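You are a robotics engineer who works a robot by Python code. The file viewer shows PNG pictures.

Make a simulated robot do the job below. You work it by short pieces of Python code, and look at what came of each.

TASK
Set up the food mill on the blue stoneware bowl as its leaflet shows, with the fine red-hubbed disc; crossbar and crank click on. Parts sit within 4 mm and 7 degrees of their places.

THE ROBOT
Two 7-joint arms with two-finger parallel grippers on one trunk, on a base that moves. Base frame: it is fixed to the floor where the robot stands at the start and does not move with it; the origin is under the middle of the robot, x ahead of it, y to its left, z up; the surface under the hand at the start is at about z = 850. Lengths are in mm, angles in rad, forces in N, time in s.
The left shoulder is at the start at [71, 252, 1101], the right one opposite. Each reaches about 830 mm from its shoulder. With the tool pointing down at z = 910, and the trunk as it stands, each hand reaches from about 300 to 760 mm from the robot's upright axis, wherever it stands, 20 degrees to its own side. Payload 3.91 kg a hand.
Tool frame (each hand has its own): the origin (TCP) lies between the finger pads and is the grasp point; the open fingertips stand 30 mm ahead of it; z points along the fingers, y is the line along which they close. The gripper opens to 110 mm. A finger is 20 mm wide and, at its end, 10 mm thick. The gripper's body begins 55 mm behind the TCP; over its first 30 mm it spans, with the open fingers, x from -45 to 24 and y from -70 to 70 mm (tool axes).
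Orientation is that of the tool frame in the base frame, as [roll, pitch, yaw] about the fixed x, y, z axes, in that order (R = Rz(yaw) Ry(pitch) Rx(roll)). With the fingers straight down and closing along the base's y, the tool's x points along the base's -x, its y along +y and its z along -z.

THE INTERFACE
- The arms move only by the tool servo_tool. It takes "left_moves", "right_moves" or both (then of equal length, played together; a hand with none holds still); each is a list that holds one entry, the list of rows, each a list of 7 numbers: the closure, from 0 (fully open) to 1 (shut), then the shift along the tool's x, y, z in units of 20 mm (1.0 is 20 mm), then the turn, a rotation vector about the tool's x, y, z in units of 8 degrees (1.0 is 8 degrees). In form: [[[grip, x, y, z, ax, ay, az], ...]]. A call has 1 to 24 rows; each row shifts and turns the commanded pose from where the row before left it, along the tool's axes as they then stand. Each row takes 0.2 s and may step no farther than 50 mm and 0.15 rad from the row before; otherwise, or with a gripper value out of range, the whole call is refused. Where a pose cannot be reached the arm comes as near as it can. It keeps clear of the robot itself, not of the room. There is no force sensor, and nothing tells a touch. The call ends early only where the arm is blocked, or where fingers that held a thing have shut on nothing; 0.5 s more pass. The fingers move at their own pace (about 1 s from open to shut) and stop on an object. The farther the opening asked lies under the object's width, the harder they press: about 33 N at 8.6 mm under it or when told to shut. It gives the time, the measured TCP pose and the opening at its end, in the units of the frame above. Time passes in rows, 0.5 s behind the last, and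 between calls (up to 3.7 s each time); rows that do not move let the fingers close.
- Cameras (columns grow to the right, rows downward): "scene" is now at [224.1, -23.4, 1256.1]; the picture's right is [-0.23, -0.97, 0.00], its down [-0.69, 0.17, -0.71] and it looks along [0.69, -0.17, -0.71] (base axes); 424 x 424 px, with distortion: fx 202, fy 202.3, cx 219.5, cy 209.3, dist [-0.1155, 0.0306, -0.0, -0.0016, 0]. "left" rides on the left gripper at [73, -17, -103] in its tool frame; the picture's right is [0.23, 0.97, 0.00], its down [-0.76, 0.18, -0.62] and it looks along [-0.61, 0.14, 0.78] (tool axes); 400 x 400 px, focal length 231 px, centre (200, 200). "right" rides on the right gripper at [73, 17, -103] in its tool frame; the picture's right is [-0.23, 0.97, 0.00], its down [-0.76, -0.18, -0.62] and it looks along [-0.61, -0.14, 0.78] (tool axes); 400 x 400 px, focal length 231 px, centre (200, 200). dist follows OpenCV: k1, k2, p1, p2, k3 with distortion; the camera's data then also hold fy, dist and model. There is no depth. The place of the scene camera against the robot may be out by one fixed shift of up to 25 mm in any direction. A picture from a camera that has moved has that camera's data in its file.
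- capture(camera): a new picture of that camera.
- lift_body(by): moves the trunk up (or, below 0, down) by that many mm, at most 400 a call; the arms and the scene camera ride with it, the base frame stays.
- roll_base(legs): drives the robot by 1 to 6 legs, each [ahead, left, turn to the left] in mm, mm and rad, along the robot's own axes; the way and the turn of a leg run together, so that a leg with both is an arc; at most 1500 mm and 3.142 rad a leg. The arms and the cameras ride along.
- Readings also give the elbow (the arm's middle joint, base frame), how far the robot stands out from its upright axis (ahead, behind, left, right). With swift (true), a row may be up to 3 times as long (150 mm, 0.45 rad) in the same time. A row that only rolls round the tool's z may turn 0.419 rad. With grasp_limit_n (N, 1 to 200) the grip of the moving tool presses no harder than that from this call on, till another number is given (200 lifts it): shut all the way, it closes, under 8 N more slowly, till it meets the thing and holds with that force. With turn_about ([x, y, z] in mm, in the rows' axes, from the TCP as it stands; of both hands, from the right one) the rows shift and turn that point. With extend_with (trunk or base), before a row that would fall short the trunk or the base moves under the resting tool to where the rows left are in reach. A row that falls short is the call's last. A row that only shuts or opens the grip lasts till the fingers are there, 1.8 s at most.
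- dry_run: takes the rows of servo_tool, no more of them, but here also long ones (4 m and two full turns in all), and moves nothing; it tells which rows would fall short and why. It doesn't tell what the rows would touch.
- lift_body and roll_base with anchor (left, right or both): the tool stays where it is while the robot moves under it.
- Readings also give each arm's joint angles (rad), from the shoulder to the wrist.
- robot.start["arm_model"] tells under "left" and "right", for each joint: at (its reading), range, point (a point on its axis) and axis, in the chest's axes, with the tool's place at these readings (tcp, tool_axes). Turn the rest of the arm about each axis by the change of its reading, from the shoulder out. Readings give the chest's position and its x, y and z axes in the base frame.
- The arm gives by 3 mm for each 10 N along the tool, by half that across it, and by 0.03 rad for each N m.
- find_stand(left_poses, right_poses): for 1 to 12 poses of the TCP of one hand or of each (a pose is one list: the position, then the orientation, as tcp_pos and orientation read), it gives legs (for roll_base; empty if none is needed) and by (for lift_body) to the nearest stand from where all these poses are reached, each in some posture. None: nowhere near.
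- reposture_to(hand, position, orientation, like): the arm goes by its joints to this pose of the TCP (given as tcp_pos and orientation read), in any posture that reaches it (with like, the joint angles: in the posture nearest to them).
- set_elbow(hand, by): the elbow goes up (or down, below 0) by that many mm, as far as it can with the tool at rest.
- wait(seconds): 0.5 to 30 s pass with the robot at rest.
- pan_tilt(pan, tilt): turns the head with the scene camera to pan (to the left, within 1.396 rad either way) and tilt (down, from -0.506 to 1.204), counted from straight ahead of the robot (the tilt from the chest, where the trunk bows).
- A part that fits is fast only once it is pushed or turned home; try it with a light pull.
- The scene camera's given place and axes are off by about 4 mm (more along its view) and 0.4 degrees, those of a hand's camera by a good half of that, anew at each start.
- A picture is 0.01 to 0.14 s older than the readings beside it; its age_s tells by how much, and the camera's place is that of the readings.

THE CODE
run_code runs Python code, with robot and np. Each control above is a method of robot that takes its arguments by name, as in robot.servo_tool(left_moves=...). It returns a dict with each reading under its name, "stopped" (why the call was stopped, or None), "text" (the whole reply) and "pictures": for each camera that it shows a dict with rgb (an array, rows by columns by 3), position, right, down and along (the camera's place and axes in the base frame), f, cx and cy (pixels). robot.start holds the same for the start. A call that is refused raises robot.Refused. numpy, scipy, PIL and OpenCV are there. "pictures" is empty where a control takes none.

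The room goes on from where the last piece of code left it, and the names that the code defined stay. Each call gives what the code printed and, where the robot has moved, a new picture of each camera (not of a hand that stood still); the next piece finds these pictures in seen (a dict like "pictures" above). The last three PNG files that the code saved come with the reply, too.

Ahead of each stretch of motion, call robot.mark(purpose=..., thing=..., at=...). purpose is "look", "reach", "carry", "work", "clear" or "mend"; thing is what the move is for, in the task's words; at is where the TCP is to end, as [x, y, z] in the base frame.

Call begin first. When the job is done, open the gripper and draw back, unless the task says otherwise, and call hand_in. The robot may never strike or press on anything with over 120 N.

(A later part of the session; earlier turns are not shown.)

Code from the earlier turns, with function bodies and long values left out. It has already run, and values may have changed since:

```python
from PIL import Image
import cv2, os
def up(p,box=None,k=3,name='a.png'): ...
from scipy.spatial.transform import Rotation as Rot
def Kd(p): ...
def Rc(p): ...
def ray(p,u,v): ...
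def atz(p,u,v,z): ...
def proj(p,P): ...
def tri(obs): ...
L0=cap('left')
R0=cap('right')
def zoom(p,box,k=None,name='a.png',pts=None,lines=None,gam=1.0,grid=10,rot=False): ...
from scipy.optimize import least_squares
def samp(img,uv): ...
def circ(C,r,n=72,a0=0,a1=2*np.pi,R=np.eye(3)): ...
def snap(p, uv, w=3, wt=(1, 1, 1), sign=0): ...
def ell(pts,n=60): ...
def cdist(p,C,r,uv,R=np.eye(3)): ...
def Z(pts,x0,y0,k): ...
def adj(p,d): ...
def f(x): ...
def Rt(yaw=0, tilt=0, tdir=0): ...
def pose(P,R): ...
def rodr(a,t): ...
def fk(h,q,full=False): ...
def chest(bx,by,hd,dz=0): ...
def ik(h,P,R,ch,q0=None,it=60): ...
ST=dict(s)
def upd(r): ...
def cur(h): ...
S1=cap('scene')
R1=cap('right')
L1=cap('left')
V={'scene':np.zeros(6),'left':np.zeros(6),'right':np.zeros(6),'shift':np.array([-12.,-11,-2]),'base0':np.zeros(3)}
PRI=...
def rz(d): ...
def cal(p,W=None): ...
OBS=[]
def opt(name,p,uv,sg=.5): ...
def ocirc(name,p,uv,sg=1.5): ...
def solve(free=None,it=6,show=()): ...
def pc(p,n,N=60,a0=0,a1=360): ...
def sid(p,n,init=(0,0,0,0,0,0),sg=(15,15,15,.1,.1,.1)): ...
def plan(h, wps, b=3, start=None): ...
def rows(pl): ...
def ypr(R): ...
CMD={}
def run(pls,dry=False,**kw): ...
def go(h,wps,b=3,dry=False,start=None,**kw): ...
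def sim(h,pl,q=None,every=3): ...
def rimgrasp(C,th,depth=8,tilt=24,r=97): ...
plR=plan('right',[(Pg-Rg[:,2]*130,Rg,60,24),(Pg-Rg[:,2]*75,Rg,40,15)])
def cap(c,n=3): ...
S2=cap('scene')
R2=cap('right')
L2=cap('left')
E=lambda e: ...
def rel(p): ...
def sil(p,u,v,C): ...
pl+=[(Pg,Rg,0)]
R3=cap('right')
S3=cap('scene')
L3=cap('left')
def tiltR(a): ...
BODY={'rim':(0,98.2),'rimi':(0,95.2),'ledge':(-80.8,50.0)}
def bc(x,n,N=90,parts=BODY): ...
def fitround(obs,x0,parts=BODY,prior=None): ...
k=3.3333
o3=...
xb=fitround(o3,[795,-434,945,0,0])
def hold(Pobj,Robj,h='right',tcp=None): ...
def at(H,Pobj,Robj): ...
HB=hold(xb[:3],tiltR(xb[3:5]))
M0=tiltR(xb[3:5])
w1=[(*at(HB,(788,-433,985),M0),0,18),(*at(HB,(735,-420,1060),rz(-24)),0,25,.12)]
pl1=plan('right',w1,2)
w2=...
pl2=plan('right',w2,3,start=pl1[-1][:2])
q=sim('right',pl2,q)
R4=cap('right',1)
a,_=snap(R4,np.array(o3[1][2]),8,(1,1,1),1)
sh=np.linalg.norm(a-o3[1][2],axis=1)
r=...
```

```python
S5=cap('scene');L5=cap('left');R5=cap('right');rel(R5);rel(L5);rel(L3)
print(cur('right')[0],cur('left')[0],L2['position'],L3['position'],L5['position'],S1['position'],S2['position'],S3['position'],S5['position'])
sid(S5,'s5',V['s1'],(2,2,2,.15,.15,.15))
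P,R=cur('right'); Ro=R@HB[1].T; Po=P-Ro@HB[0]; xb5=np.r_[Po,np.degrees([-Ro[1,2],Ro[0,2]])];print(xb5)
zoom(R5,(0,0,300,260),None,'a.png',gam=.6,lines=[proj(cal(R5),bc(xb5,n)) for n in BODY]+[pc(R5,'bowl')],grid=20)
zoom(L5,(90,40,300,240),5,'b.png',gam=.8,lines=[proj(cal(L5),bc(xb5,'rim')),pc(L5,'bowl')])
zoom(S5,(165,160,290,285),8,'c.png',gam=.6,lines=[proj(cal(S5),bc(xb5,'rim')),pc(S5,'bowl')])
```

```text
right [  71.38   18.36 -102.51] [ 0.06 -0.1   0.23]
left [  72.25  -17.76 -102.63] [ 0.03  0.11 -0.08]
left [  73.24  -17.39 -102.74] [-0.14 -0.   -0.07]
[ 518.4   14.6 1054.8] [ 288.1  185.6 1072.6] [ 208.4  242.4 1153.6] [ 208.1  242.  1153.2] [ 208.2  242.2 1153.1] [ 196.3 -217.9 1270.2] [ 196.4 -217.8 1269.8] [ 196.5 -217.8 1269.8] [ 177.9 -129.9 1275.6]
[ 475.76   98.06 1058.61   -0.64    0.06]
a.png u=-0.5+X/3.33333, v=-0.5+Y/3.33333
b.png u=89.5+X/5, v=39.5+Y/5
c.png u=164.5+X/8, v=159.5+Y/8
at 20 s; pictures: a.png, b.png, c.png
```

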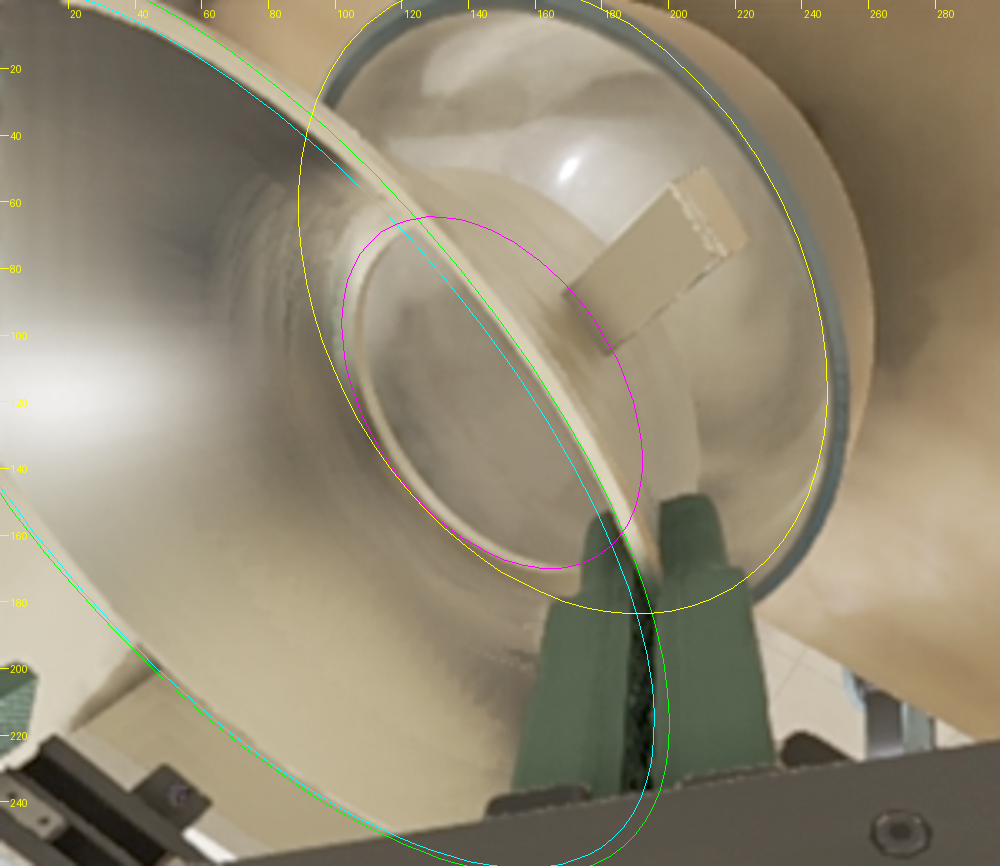

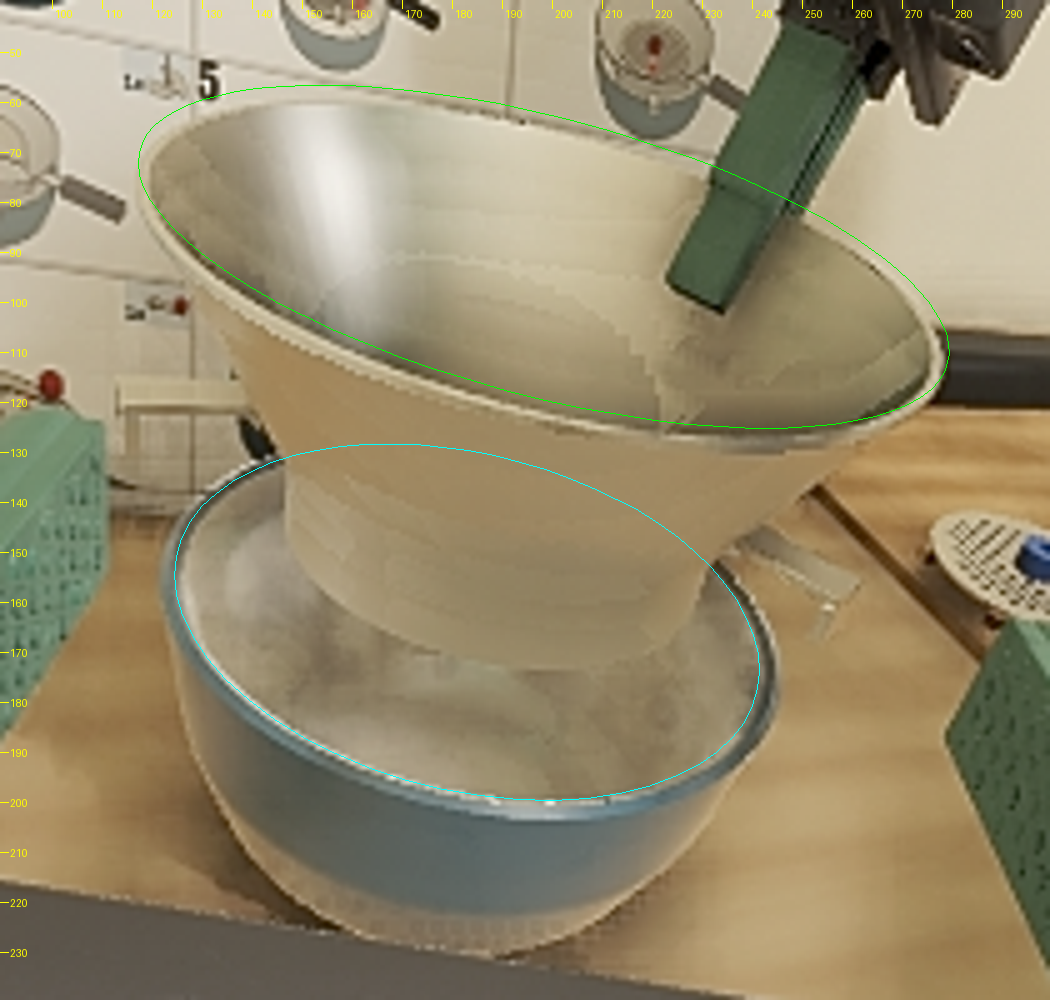

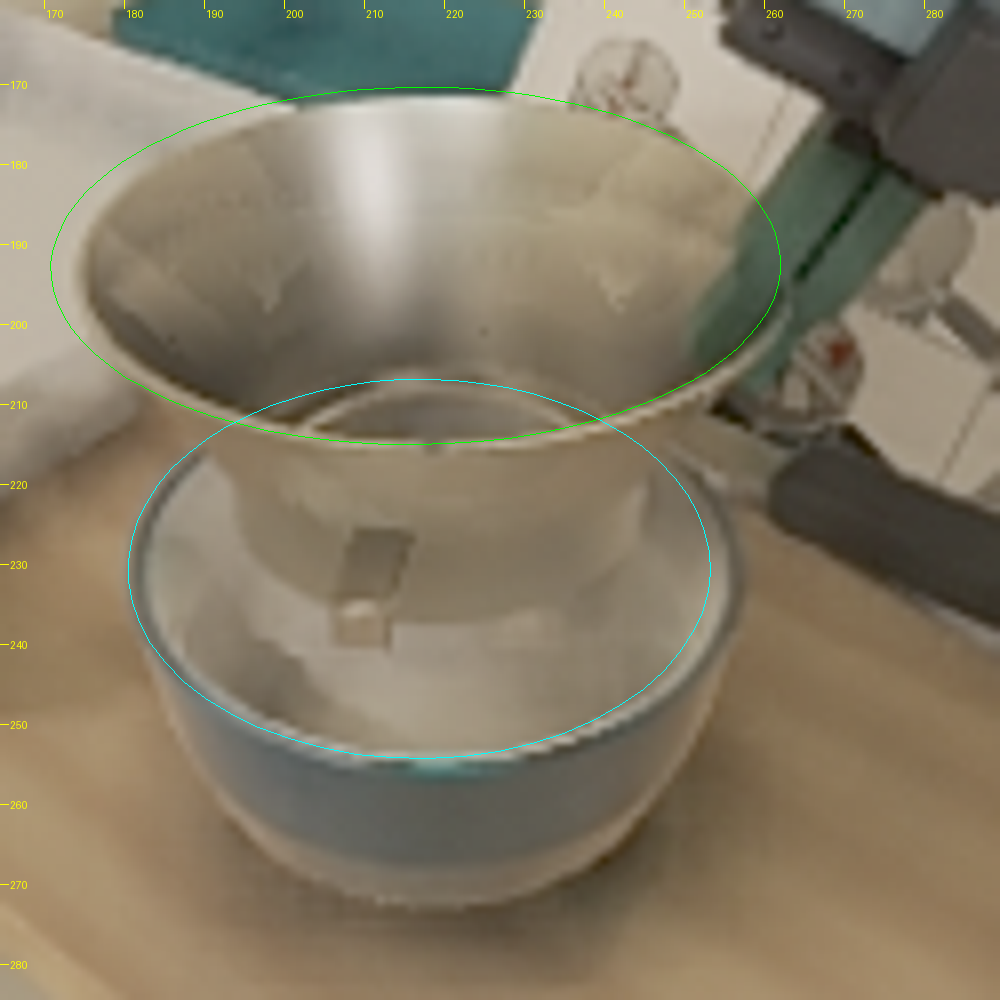

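```python
def mount(h):
    sg=1 if h=='right' else -1; a=np.radians(13)*sg; f_=np.radians(38.55)
    rt=np.array([-np.sin(a),np.cos(a),0]); al=np.array([-np.sin(f_)*np.cos(a),-np.sin(f_)*np.sin(a),np.cos(f_)])
    return np.array([75*np.cos(a),75*np.sin(a),-102.6]),np.c_[rt,np.cross(al,rt),al]
def tool(p):
    m,M=mount(p['cam']); U,_,Vt=np.linalg.svd(Rc(p).T); R=U@Vt@M.T; return np.array(p['position'])-R@m,R
ee=[]
for p in (R0,R1,R2,R3,R4,R5,L0,L1,L2,L3,L5):
    P,R=tool(p); ee.append(np.r_[R.T@(p['tcp'][0]-P),np.degrees(Rot.from_matrix(R.T@p['tcp'][1]).as_rotvec())])
print(np.mean(ee,0),np.std(ee,0))
def mosaic(items,name='a.png',S=500,gam=.55):
    ims=[]
    for it in items:
        zoom(it[0],it[1],S/(it[1][2]-it[1][0]),'/tmp/t.png',gam=gam,**(it[2] if len(it)>2 else {}));ims.append(Image.open('/tmp/t.png').copy())
    H=max(i.height for i in ims);W=Image.new('RGB',(2*S,H*((len(ims)+1)//2)))
    for i,im in enumerate(ims): W.paste(im,(i%2*S,i//2*H))
    W.save(name)
mosaic([(R0,(85,155,135,205)),(R0,(270,120,320,170)),(L0,(75,112,125,162)),(L0,(268,152,318,202))],'a.png')
mosaic([(R0,(10,265,50,305)),(R0,(73,255,113,295)),(R0,(250,230,290,270)),(R0,(336,218,376,258))],'b.png')
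mosaic([(R2,(135,145,185,195)),(R2,(215,130,265,180))],'c.png')
```

```text
[-0.01  0.06 -0.41 -0.06  0.02  0.01] [1.11 0.93 0.65 0.08 0.06 0.18]
/tmp/t.png u=84.5+X/10, v=154.5+Y/10
/tmp/t.png u=269.5+X/10, v=119.5+Y/10
/tmp/t.png u=74.5+X/10, v=111.5+Y/10
/tmp/t.png u=267.5+X/10, v=151.5+Y/10
/tmp/t.png u=9.5+X/12.5, v=264.5+Y/12.5
/tmp/t.png u=72.5+X/12.5, v=254.5+Y/12.5
/tmp/t.png u=249.5+X/12.5, v=229.5+Y/12.5
/tmp/t.png u=335.5+X/12.5, v=217.5+Y/12.5
/tmp/t.png u=134.5+X/10, v=144.5+Y/10
/tmp/t.png u=214.5+X/10, v=129.5+Y/10
at 20 s; pictures: b.png, t.png, c.png
```

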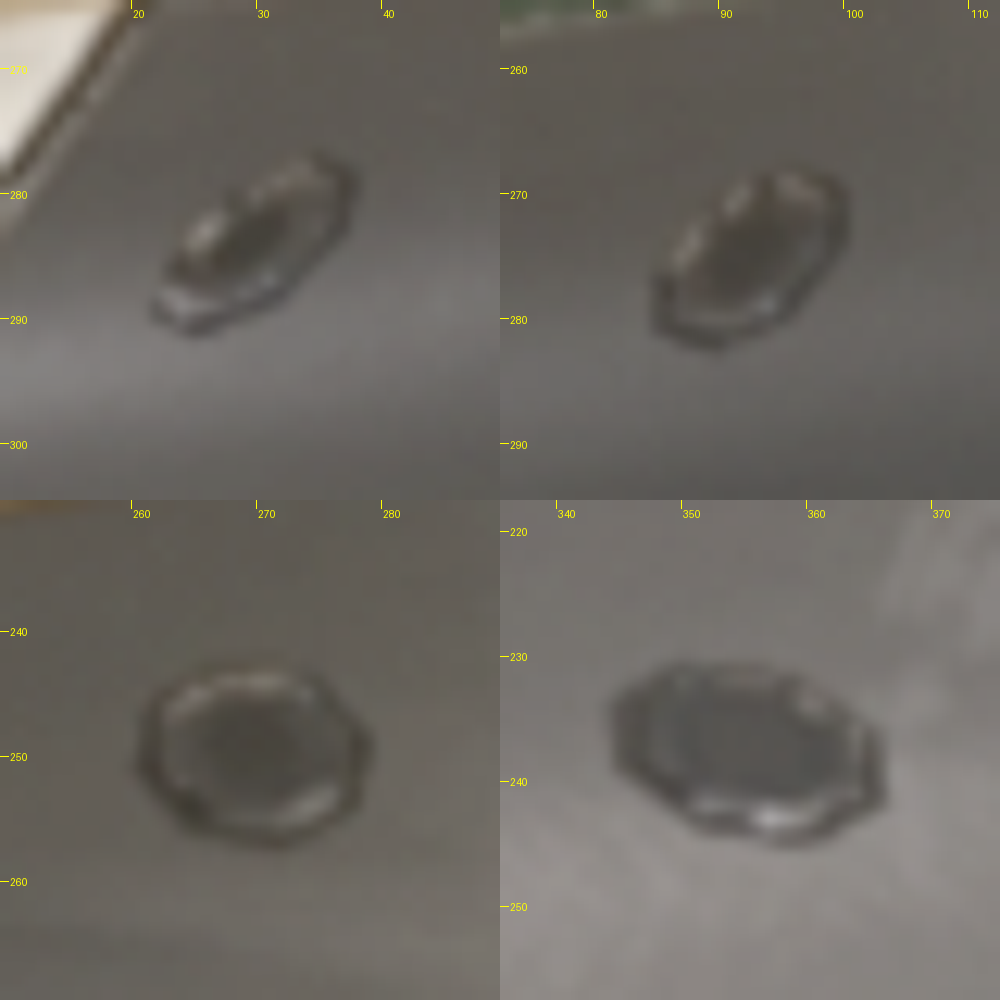

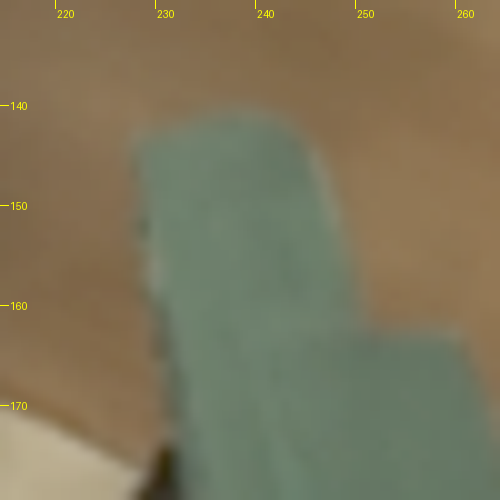

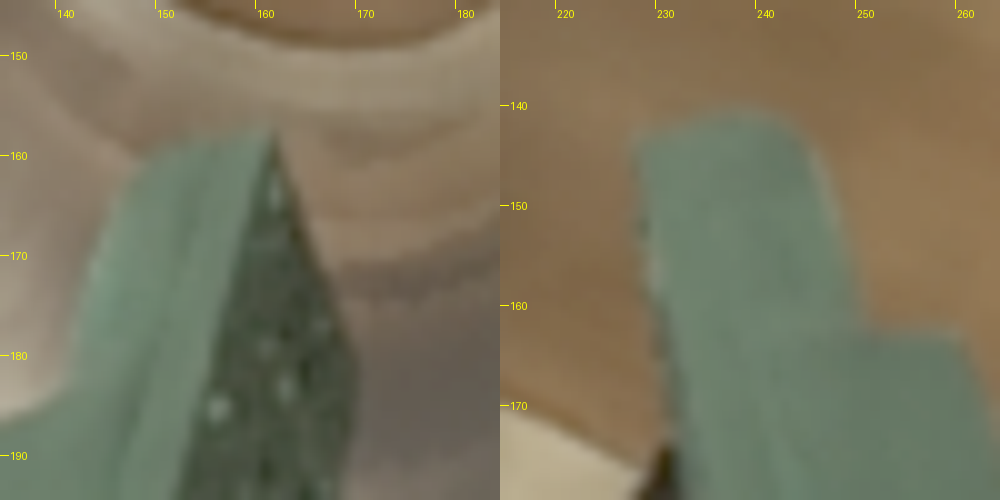

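```python
def mosaic(items,name='a.png',S=500,gam=.55):
    ims=[]
    for it in items:
        zoom(it[0],it[1],S/(int(it[1][2])-int(it[1][0])),'/tmp/t.bmp',**{'gam':gam,**(it[2] if len(it)>2 else {})});ims.append(Image.open('/tmp/t.bmp').copy())
    H=max(i.height for i in ims);W=Image.new('RGB',(2*S,H*((len(ims)+1)//2)))
    for i,im in enumerate(ims): W.paste(im,(i%2*S,i//2*H))
    W.save(name)
_mount=mount
def mount(h):
    m,M=_mount(h); return m+[0,0,.1],M
V['scr']=np.array([24,25,45,-66.]);PRI['scr']=(V['scr'].copy(),np.array([.7,5,5,5]))
V['tip']=np.array([10,.5,30.]);PRI['tip']=(V['tip'].copy(),np.array([.3,.7,.4]))
def otool(p,fn,uv,names,sg=.5):
    P,R=tool(p); OBS.append((p,lambda c,W:(proj(c,P+R@fn(W))[0]-uv)/sg,set(names)))
for p,uvs in((R5,[(29.8,284.1),(92.5,275.1),(269.7,249.8),(355.3,237.7)]),(L5,[(28.5,233.7),(124.8,247.5),(319.8,275.3),(387.3,284.7)])):
    for (sg_,j),uv in zip(((-1,2),(-1,1),(1,1),(1,2)),uvs):
        otool(p,lambda W,sg_=sg_,j=j:np.array([W['scr'][0],sg_*W['scr'][j],W['scr'][3]]),uv,['scr'])
for p,g,sx,sy,uv in[(R5,41.2,1,-1,(162,157)),(R5,41.2,-1,-1,(170.7,181.5)),(R5,41.2,1,1,(227.3,142.7)),(L5,109.8,1,-1,(110.3,123.8)),(L5,109.8,-1,-1,(111.3,153))]:
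    otool(p,lambda W,g=g,sx=sx,sy=sy:np.array([sx*W['tip'][0],sy*(g/2+W['tip'][1]),W['tip'][2]]),uv,['tip'])
k=3.3333
ocirc('bowl',R5,Z([(335,105),(370,45),(430,12),(500,7),(600,35),(700,113),(780,220),(825,330),(835,420),(820,505),(765,578)],0,0,k),.7)
ocirc('bowl',S5,Z([(200,457),(163,505),(146,570),(170,650),(250,722),(350,755),(440,760),(560,740),(660,688),(715,625),(729,565),(712,497),(675,452)],165,160,8),.6)
V['b5']=xb5.copy()
def obody(n,p,part,uv,sg=.7):
    uv=np.array(uv,float)
    def f(c,W):
        x=W[n];M=tiltR(x[3:5]);h,r_={'rim':(0,W['rim'][3]),'rimi':(0,W['rim'][3]-W['wall'][0]),'ledge':(W['ledge'][0]-W['rim'][2],W['ledge'][1])}[part]
        return cdist(c,x[:3]+M[:,2]*h,r_,uv,M)/sg
    OBS.append((p,f,{n,'rim','ledge','wall'}))
V['wall']=np.array([3.3]);V['b3']=xb.copy()
for c_,n,uv in o3: obody('b5',R5,n,uv,1);obody('b3',R3,n,uv,1)
obody('b5',L5,'rimi',Z([(149,175),(180,238),(270,315),(400,375),(560,415),(700,436),(800,438),(880,420),(925,380),(930,345),(890,275),(820,225),(700,168),(520,124),(300,102),(200,120)],90,40,5))
obody('b5',S5,'rimi',Z([(82,270),(110,338),(190,398),(300,433),(440,443),(570,428),(690,385),(775,300),(720,185),(620,125),(200,140),(115,205)],165,160,8))
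solve(show=['right','left','scene','s0','s1','s5','scr','tip','wall','rim','ledge','b3','b5','bowl','red','p5'])
xb5=V['b5'];BODY.update(rim=(0,V['rim'][3]),rimi=(0,V['rim'][3]-V['wall'][0]),ledge=(V['ledge'][0]-V['rim'][2],V['ledge'][1]))
zoom(R5,(0,0,300,260),None,'a.png',gam=.6,lines=[proj(cal(R5),bc(xb5,n)) for n in BODY]+[pc(R5,'bowl')],grid=20)
zoom(L5,(90,40,300,240),5,'b.png',gam=.8,lines=[proj(cal(L5),bc(xb5,'rim')),pc(L5,'bowl'),proj(cal(L5),bc(xb5,(-85,63.5))),proj(cal(L5),bc(xb5,(-45,104)))])
zoom(S5,(165,160,290,285),8,'c.png',gam=.6,lines=[proj(cal(S5),bc(xb5,'rim')),pc(S5,'bowl'),proj(cal(S5),bc(xb5,(-85,63.5))),proj(cal(S5),bc(xb5,(-45,104)))])
```

```text
cost 138.8 step 0.03
right [ 0.74 -0.05 -2.69 -0.08  0.19  0.02] +- [0.21 0.34 0.59 0.07 0.08 0.07]
left [-1.71  1.51  3.38 -0.42  0.24  0.18] +- [0.21 0.34 0.58 0.06 0.06 0.08]
scene [-1.19  1.17 -1.15 -0.28  0.11 -0.09] +- [1.94 1.89 2.36 0.13 0.11 0.11]
s0 [ -8.13 -13.54  -3.72  -0.01   0.    -0.03] +- [2.16 1.93 2.17 0.08 0.09 0.09]
s1 [ -7.33 -16.38  -2.89  -0.03   0.04   0.01] +- [2.38 2.21 2.34 0.09 0.09 0.09]
s5 [ -6.3  -11.13  -3.1    0.04   0.05   0.07] +- [1.75 1.74 1.75 0.14 0.14 0.14]
scr [ 24.6   25.06  45.68 -66.17] +- [0.45 0.23 0.41 0.59]
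tip [ 9.88  1.15 30.33] +- [0.16 0.22 0.35]
wall [2.82] +- [0.19]
rim [ 794.02 -435.98  944.58   98.73] +- [0.49 0.5  0.59 0.3 ]
ledge [864.14  50.56] +- [0.84 0.3 ]
b3 [ 788.9  -434.95  949.6    -1.35   -1.72] +- [0.81 1.17 0.96 0.22 0.32]
b5 [ 475.24   97.71 1056.21   -1.05    0.1 ] +- [0.36 0.38 0.33 0.17 0.16]
bowl [474.85  96.56 950.19  89.99] +- [0.3  0.29 0.36 0.22]
red [ 596.32 -444.14  869.03   59.65] +- [0.91 0.73 1.52 0.31]
p5 [ 596.89 -444.92  881.85] +- [1.43 1.   2.25]
a.png u=-0.5+X/3.33333, v=-0.5+Y/3.33333
b.png u=89.5+X/5, v=39.5+Y/5
c.png u=164.5+X/8, v=159.5+Y/8
at 20 s; pictures: a.png, b.png, c.png
```

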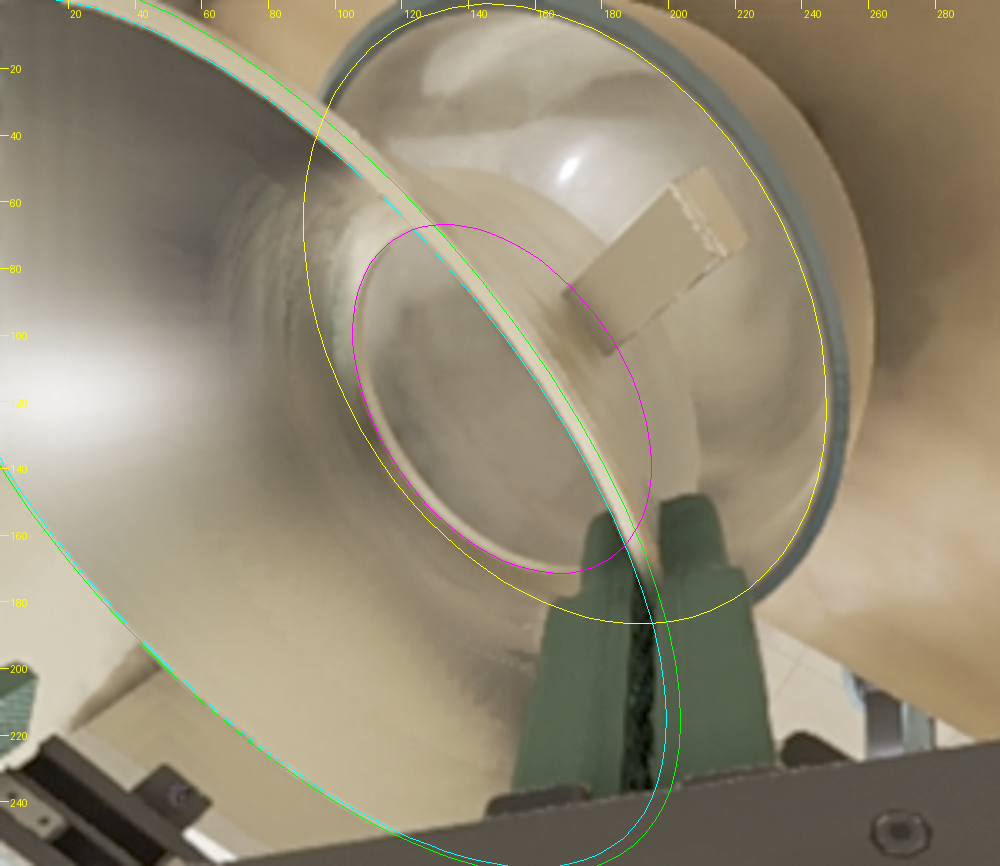

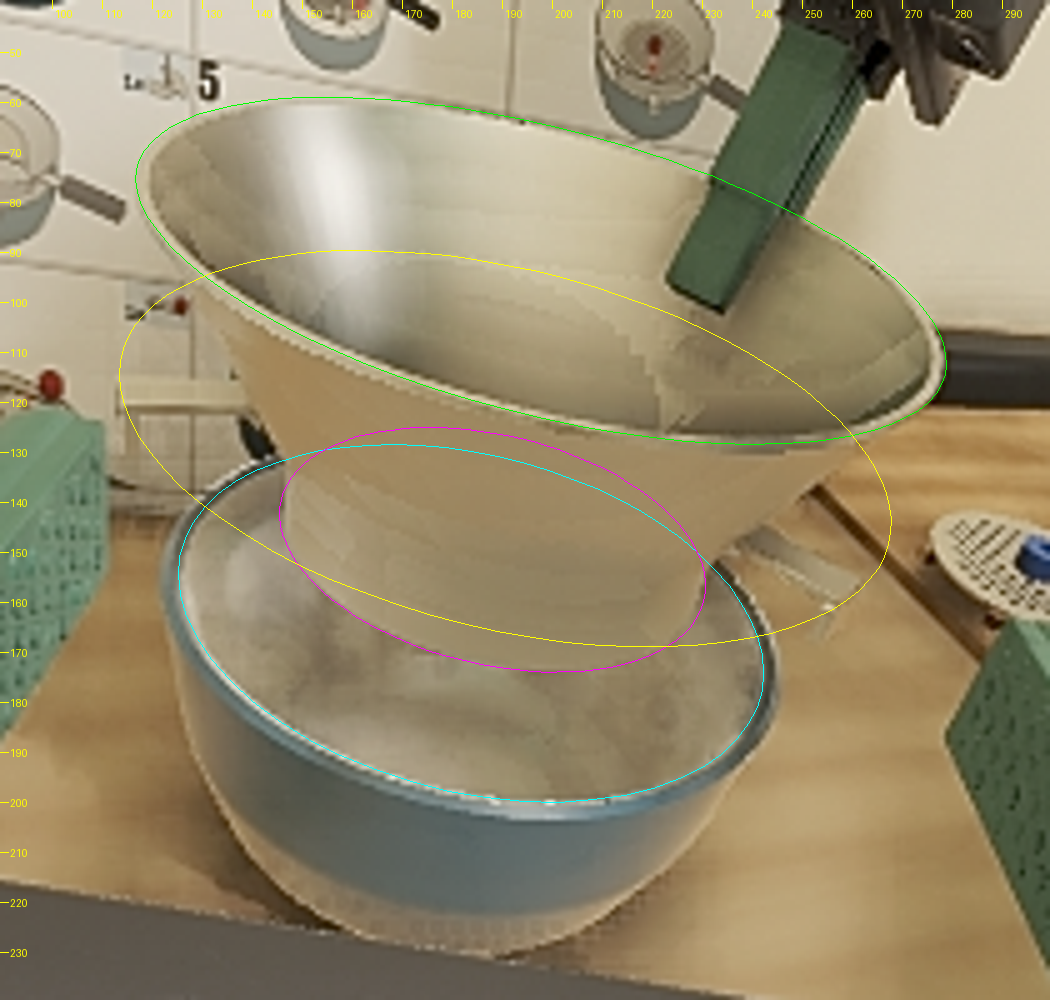

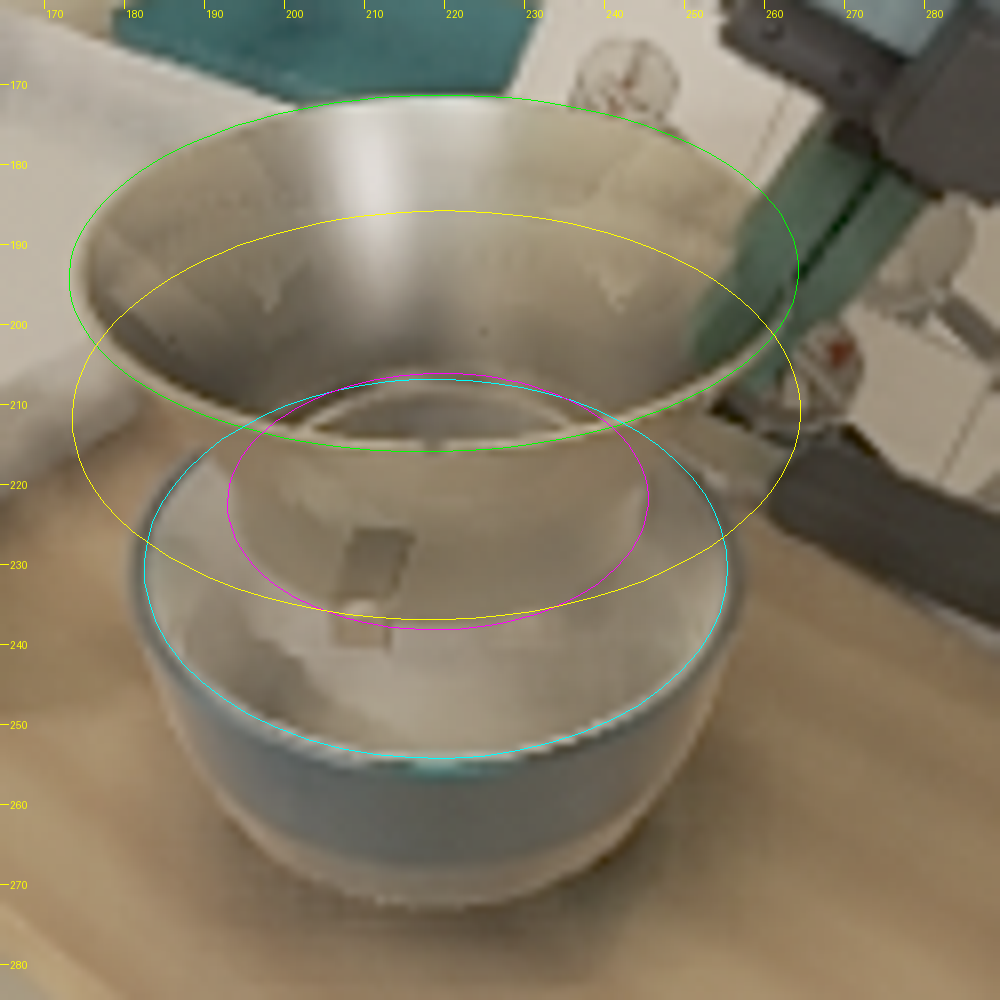

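```python
def cur(h):
    p=robot.capture(camera=h)['pictures'][h];p['cam']=h;return tool(p)
def az(q): return np.degrees(np.arctan2(q[1],q[0]))
hk=[az(atz(cal(p),u,v,xb5[2]-43)[:2]-xb5[:2]) for p,u,v in[(S5,209.7,235.3),(L5,258,159),(L5,112.8,118),(R5,208.3,66)]];print(hk)
yawb=np.mean([hk[0]+150,hk[1]+150,hk[3]+30]);print('handle az',-90+yawb)
HB=hold(xb5[:3],tiltR(xb5[3:5])@rz(yawb),tcp=tool(R5))
print(cur('right')[0],CMD['right'][0])
B=V['bowl'][:2].copy()
r=go('right',[(*at(HB,(*B,1025),np.eye(3)),0,14),(*at(HB,(*B,1005),np.eye(3)),0,8)],2)
S6=cap('scene');S6['id']='s5';L6=cap('left');R6=cap('right')
def objpose(H,p):
    P,R=tool(p); Ro=R@H[1].T; return np.r_[P-Ro@H[0],np.degrees([-Ro[1,2],Ro[0,2]]),az(Ro[:,0])]
xb6=objpose(HB,R6);print(xb6)
zoom(R6,(0,0,300,260),None,'a.png',gam=.6,lines=[proj(cal(R6),bc(xb6,n)) for n in BODY]+[pc(R6,'bowl')],grid=20)
zoom(L6,(100,80,280,240),6,'b.png',gam=.8,lines=[proj(cal(L6),bc(xb6,'rimi'))])
zoom(S6,(165,175,290,285),8,'c.png',gam=.6,lines=[proj(cal(S6),bc(xb6,'rimi'))])
```

```text
[np.float64(-151.73339123446434), np.float64(-154.08953153726065), np.float64(89.95345733914974), np.float64(-33.119114134393115)]
handle az -92.98067896870603
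[ 517.44   12.85 1054.38] [ 519.16   14.35 1055.3 ]
right 7 rows t 21.3 P [ 522.32   13.13 1002.24] err [ 0.91 -0.92  0.55] rot err [ 0.34 -0.04 -0.3 ] gap 2.3 q [-0.494, 2.482, 0.946, 1.609, -0.833, 0.916, 0.845] stopped None
[ 476.19   95.85 1006.      0.33   -0.04   -0.3 ]
a.png u=-0.5+X/3.33333, v=-0.5+Y/3.33333
b.png u=99.5+X/6, v=79.5+Y/6
c.png u=164.5+X/8, v=174.5+Y/8
at 21 s; pictures: scene, right, a.png, b.png, c.png
```

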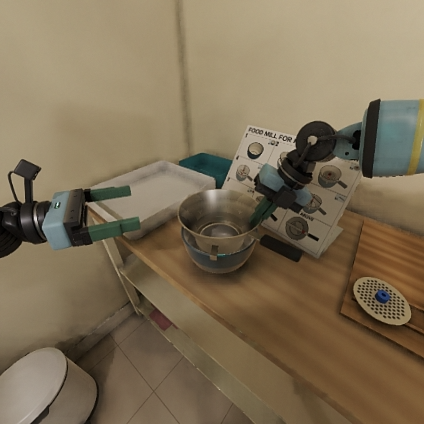

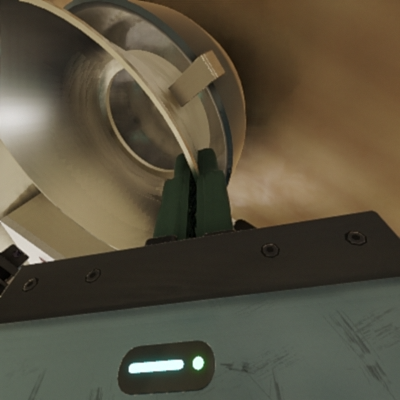

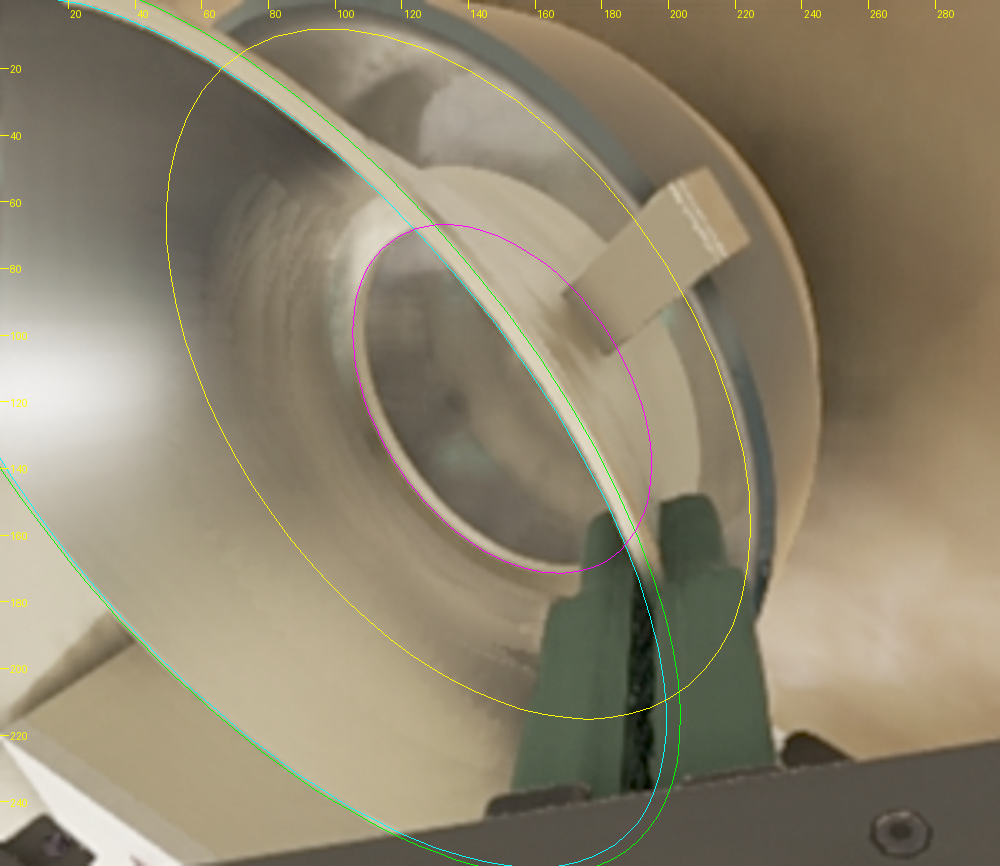

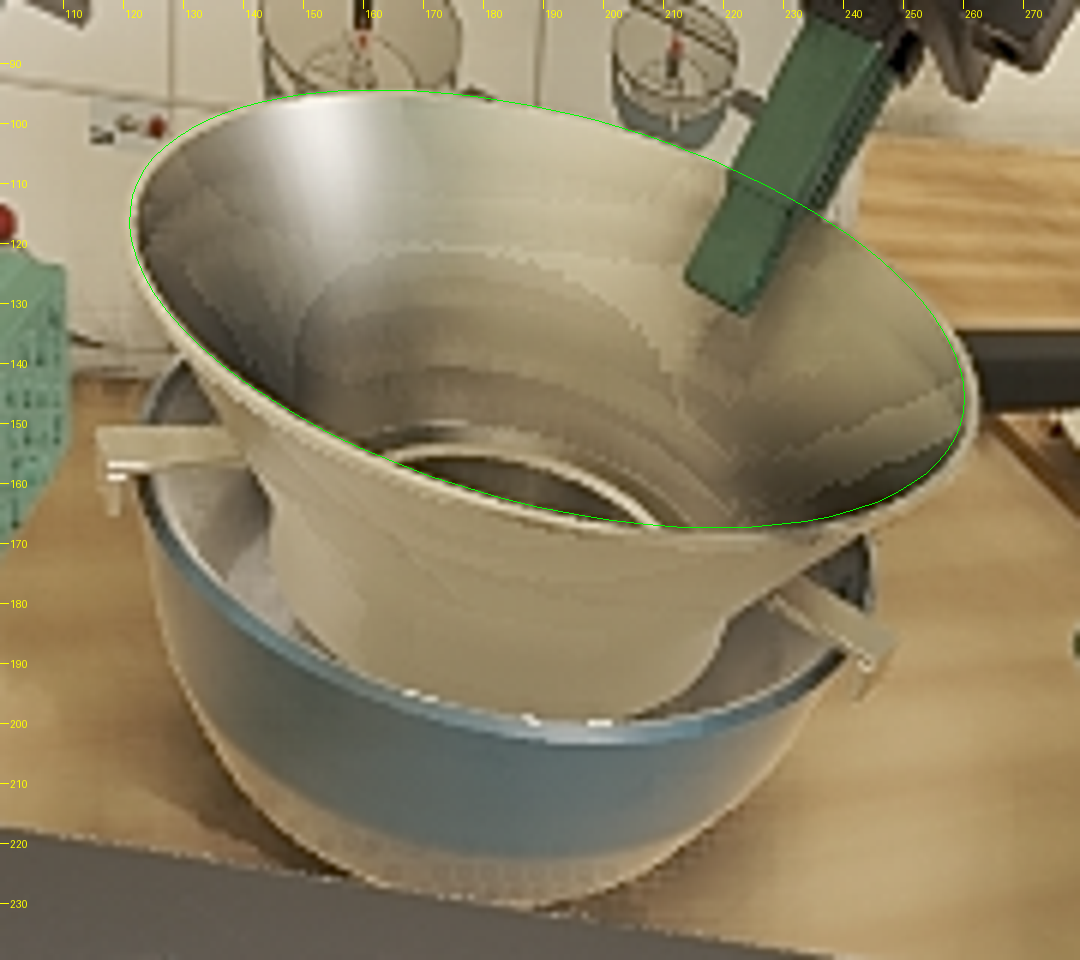

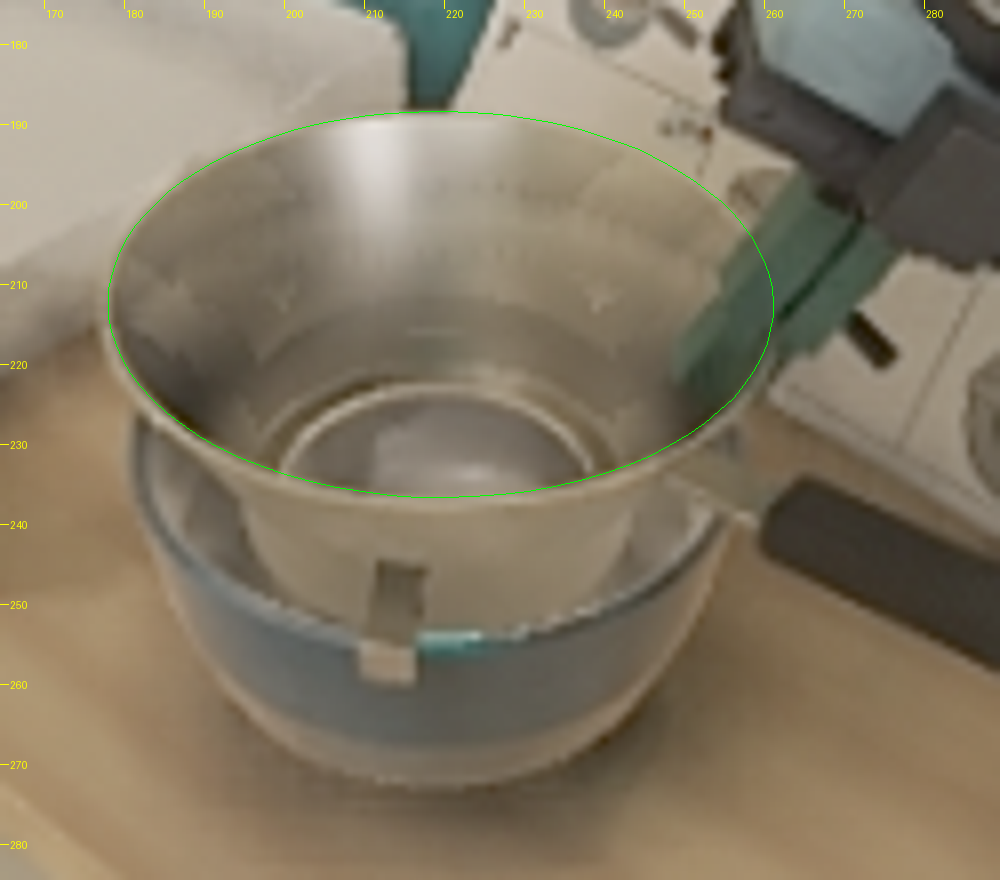

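```python
for n in 'R0 R1 R2 R3 R5 R6 L0 L1'.split(): sid(globals()[n],n,sg=(.6,.6,.6,.1,.1,.1))
for p in (L2,L3,L5,L6): sid(p,'Lp',sg=(.7,.7,.7,.1,.1,.1))
V['b6']=xb6[:5].copy()
for c_,n,uv in o3: obody('b6',R6,n,uv,1)
ocirc('bowl',R6,Z([(240,45),(290,24),(350,21),(420,37),(500,82),(580,145),(635,203),(700,295),(738,390),(755,480),(755,550)],0,0,3.3333),1)
obody('b6',L6,'rimi',Z([(136,220),(160,295),(230,372),(330,438),(450,488),(580,515),(720,528),(850,516),(930,472),(964,400),(940,325),(870,250),(690,150),(520,105),(300,97),(190,135)],100,80,6))
obody('b6',S6,'rimi',Z([(111,305),(135,375),(200,438),(300,480),(440,496),(580,478),(680,433),(730,205),(600,134),(440,112),(300,130),(170,195)],165,175,8))
solve(show=['right','left','b5','b6','bowl','red','p5'])
xb6=V['b6'];HB=hold(xb6[:3],tiltR(xb6[3:5]),tcp=tool(R6));B=V['bowl'][:2].copy()
r=go('right',[(*at(HB,(*B,1002),np.eye(3)),0,3),(*at(HB,(*B,996.5),np.eye(3)),0,3)],1)
S7=cap('scene');S7['id']='s5';L7=cap('left');L7['id']='Lp';R7=cap('right');xb7=objpose(HB,R7);print(xb7)
zoom(L7,(100,80,280,240),6,'b.png',gam=.8,lines=[proj(cal(L7),bc(xb7,'rimi')),pc(L7,'bowl')])
zoom(R7,(0,0,300,260),None,'a.png',gam=.6,lines=[proj(cal(R7),bc(xb7,n)) for n in BODY]+[pc(R7,'bowl')],grid=20)
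```

```text
cost 149.5 step 0.02
right [ 0.64 -0.02 -1.68 -0.07  0.19 -0.01] +- [0.49 0.56 0.75 0.1  0.11 0.1 ]
left [-1.79  1.08  3.11 -0.36  0.22  0.13] +- [0.6  0.65 0.83 0.09 0.09 0.1 ]
b5 [ 475.29   97.59 1055.79   -1.07    0.05] +- [0.39 0.43 0.4  0.17 0.18]
b6 [ 475.44   95.29 1005.82    0.28   -0.09] +- [0.45 0.47 0.44 0.19 0.2 ]
bowl [475.03  96.09 949.66  90.07] +- [0.35 0.37 0.46 0.24]
red [ 596.29 -443.63  870.24   59.43] +- [1.13 1.04 1.7  0.33]
p5 [ 596.84 -444.38  883.06] +- [1.58 1.23 2.38]
right 5 rows t 22.5 P [522.64  15.42 994.01] err [0.74 1.5  0.77] rot err [-0.22  0.02  0.05] gap 2.3 q [-0.508, 2.491, 0.939, 1.602, -0.833, 0.911, 0.84] stopped None
[475.7   97.56 996.98  -0.22   0.02   0.05]
b.png u=99.5+X/6, v=79.5+Y/6
a.png u=-0.5+X/3.33333, v=-0.5+Y/3.33333
at 23 s; pictures: scene, right, b.png, a.png
```

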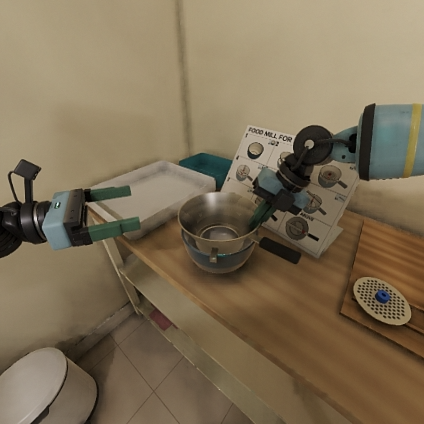

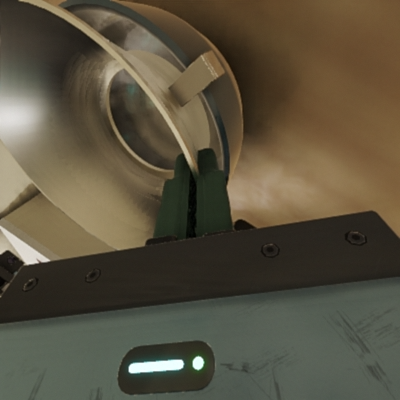

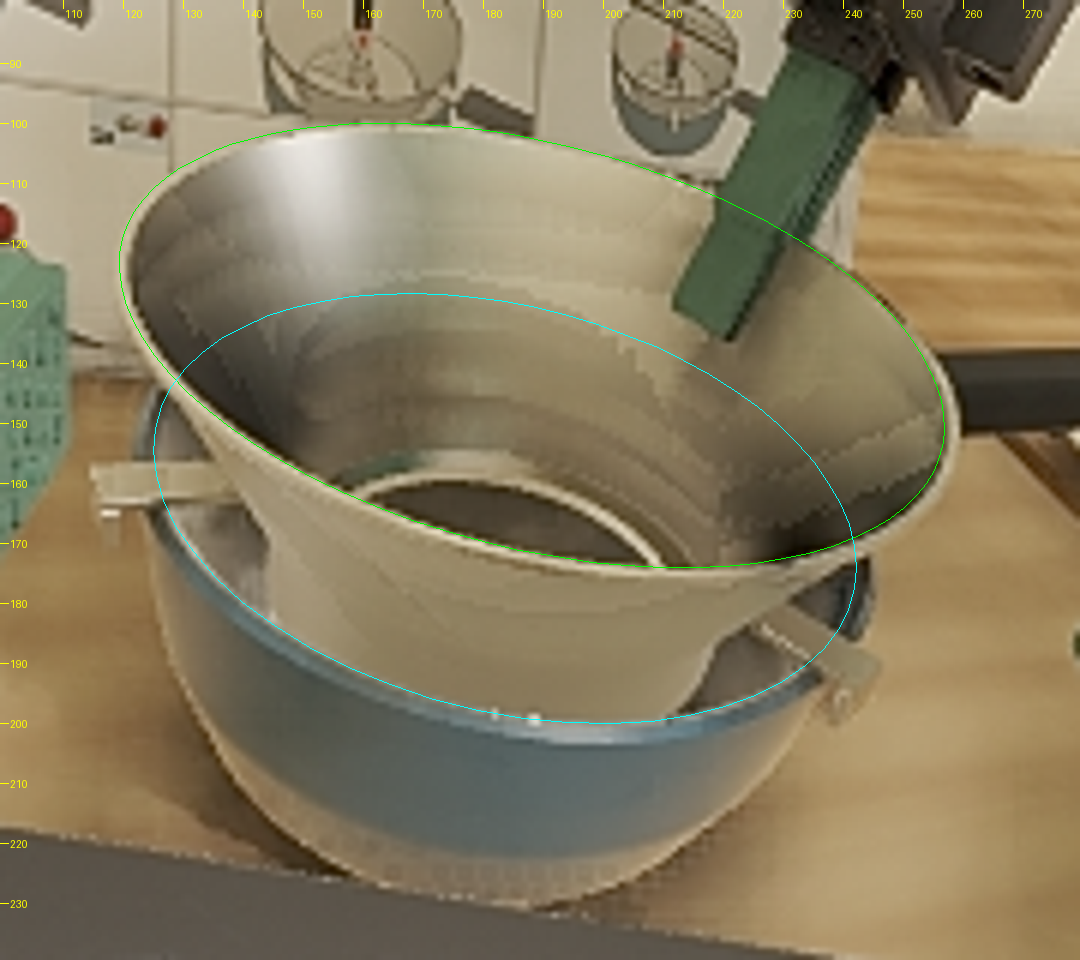

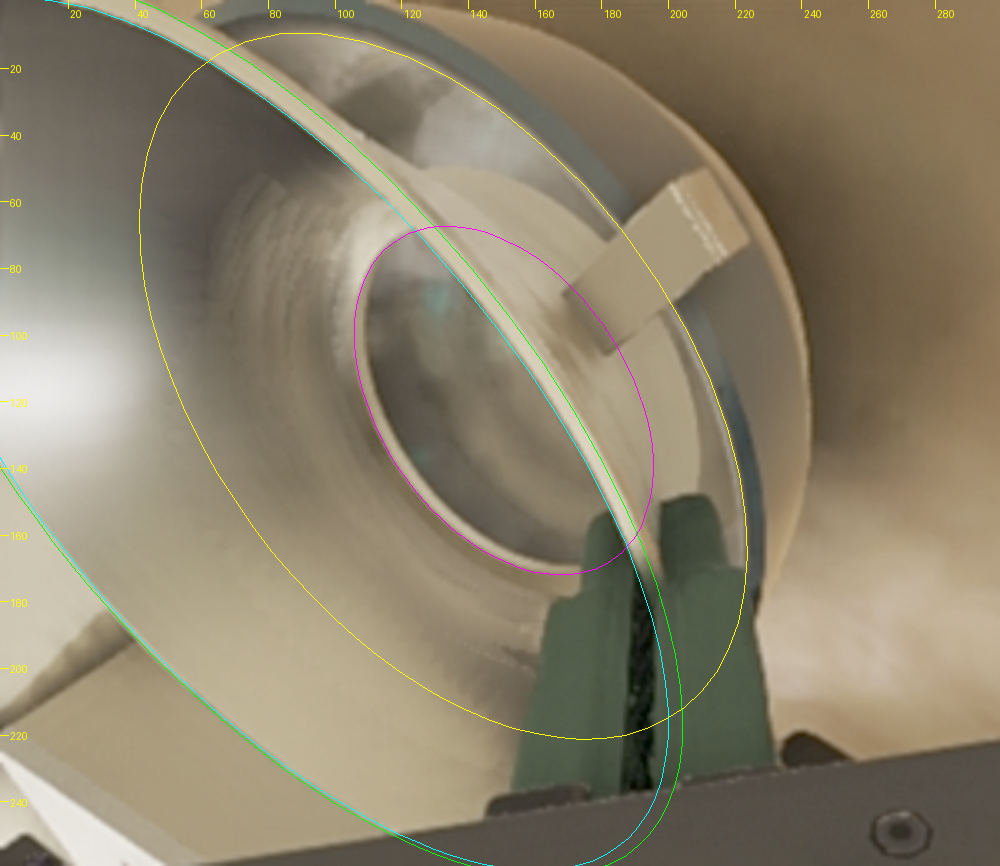

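```python
def H4(P,R): T=np.eye(4);T[:3,:3]=R;T[:3,3]=P;return T
HB5=hold(np.array([475.24,97.71,1056.21]),tiltR([-1.05,.1])@rz(yawb),tcp=tool(R5))
seq=[(plR[0][:2],plR[-1][:2],R2),(pl[0][:2],pl[-1][:2],R3),(pl1[0][:2],pl1[-1][:2],R4),(R4['tcp'],pl2[-1][:2],R5),(tool(R5),at(HB5,(474.85,96.56,1005),np.eye(3)),R6),(tool(R6),CMD['right'],R7)]
Ti=H4(*tool(R1))
for a,b,p in seq:
    Ti=Ti@np.linalg.inv(H4(*a))@H4(*b); P,R=tool(p)
    print('chain',P-Ti[:3,3],np.degrees(Rot.from_matrix(R@Ti[:3,:3].T).as_rotvec()),'target',P-b[0],np.degrees(Rot.from_matrix(R@b[1].T).as_rotvec()))
print(ST['right_tcp_pos'],tool(R7)[0])
mosaic([(L7,(108,145,148,185)),(L7,(215,170,255,210)),(L5,(108,105,148,145)),(L6,(108,145,148,185))],gam=.9)
```

```text
chain [-1.2  -0.63 -0.71] [-0.14 -0.28 -0.11] target [-0.42 -2.06 -1.72] [-0.27 -0.31 -0.27]
chain [-0.3   2.17  0.65] [ 0.08  0.28 -0.03] target [-0.24  0.53  1.21] [ 0.33  0.46 -0.02]
chain [ 0.84  2.93 -0.46] [ 0.4  -0.23 -0.23] target [ 0.39  0.42 -0.11] [ 0.25 -0.61 -0.34]
chain [-1.6   0.84  0.63] [-0.28  0.11  0.22] target [-1.72 -1.5  -0.93] [-0.59  0.21  0.21]
chain [-0.79 -0.33  1.17] [ 0.05  0.07 -0.08] target [ 0.91 -0.92  0.55] [ 0.33 -0.04 -0.3 ]
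chain [-0.06  1.18  1.94] [-0.16  0.09 -0.03] target [0.74 1.5  0.77] [-0.22  0.02  0.05]
[521.3, 16.4, 992.5] [522.64  15.42 994.01]
/tmp/t.bmp u=107.5+X/12.5, v=144.5+Y/12.5
/tmp/t.bmp u=214.5+X/12.5, v=169.5+Y/12.5
/tmp/t.bmp u=107.5+X/12.5, v=104.5+Y/12.5
/tmp/t.bmp u=107.5+X/12.5, v=144.5+Y/12.5
at 23 s; pictures: a.png
```

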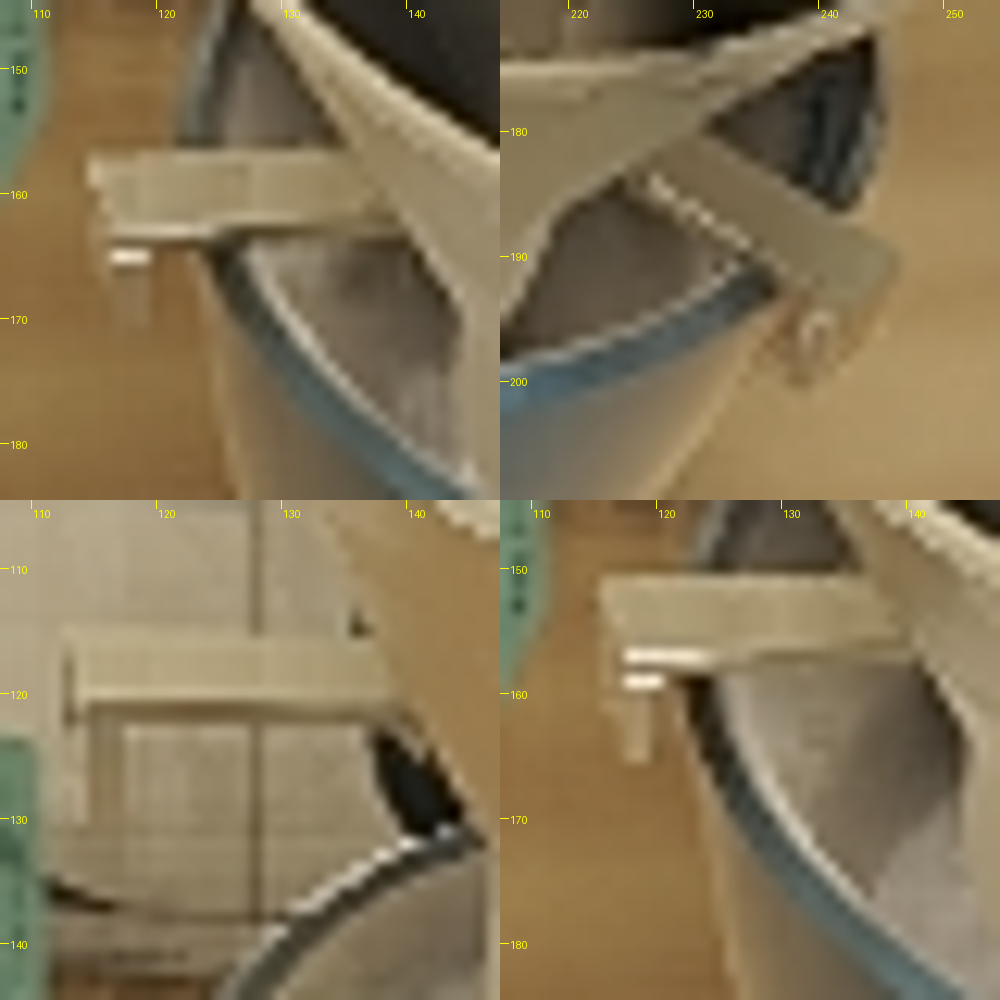

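```python
U,_,Vt=np.linalg.svd(Ti[:3,:3]); CMD['right']=(Ti[:3,3]+[-.5,.7,.8],U@Vt)
def go(h,wps,b=3,dry=False,start=None,tail=(),**kw):
    pl=plan(h,wps,b,start or CMD[h]); pl+=[(pl[-1][0],pl[-1][1],g) for g in tail]
    return run({h:pl},dry,**kw)
P,R=CMD['right']
r=go('right',[(P+[-.4,-1.0,-1.8],R,0,2)],1,tail=(0,24))
def caps():
    S=cap('scene');S['id']='s5';L=cap('left');L['id']='Lp';return S,L,cap('right')
S8,L8,R8=caps()
xb8=np.array([*B,996,0,0])
zoom(L8,(100,80,280,240),6,'b.png',gam=.8,lines=[proj(cal(L8),bc(xb8,'rimi')),pc(L8,'bowl')])
zoom(S8,(165,175,290,285),8,'c.png',gam=.6,lines=[proj(cal(S8),bc(xb8,'rimi')),pc(S8,'bowl')])
zoom(R8,(0,0,300,260),None,'a.png',gam=.6,lines=[proj(cal(R8),bc(xb8,n)) for n in BODY]+[pc(R8,'bowl')],grid=20)
```

```text
right 5 rows t 23.8 P [521.48  13.84 990.44] err [-0.32 -0.1  -0.64] rot err [ 0.12  0.01 -0.09] gap 24.4 q [-0.506, 2.484, 0.934, 1.618, -0.84, 0.895, 0.845] stopped None
b.png u=99.5+X/6, v=79.5+Y/6
c.png u=164.5+X/8, v=174.5+Y/8
a.png u=-0.5+X/3.33333, v=-0.5+Y/3.33333
at 24 s; pictures: scene, right, b.png, c.png, a.png
```

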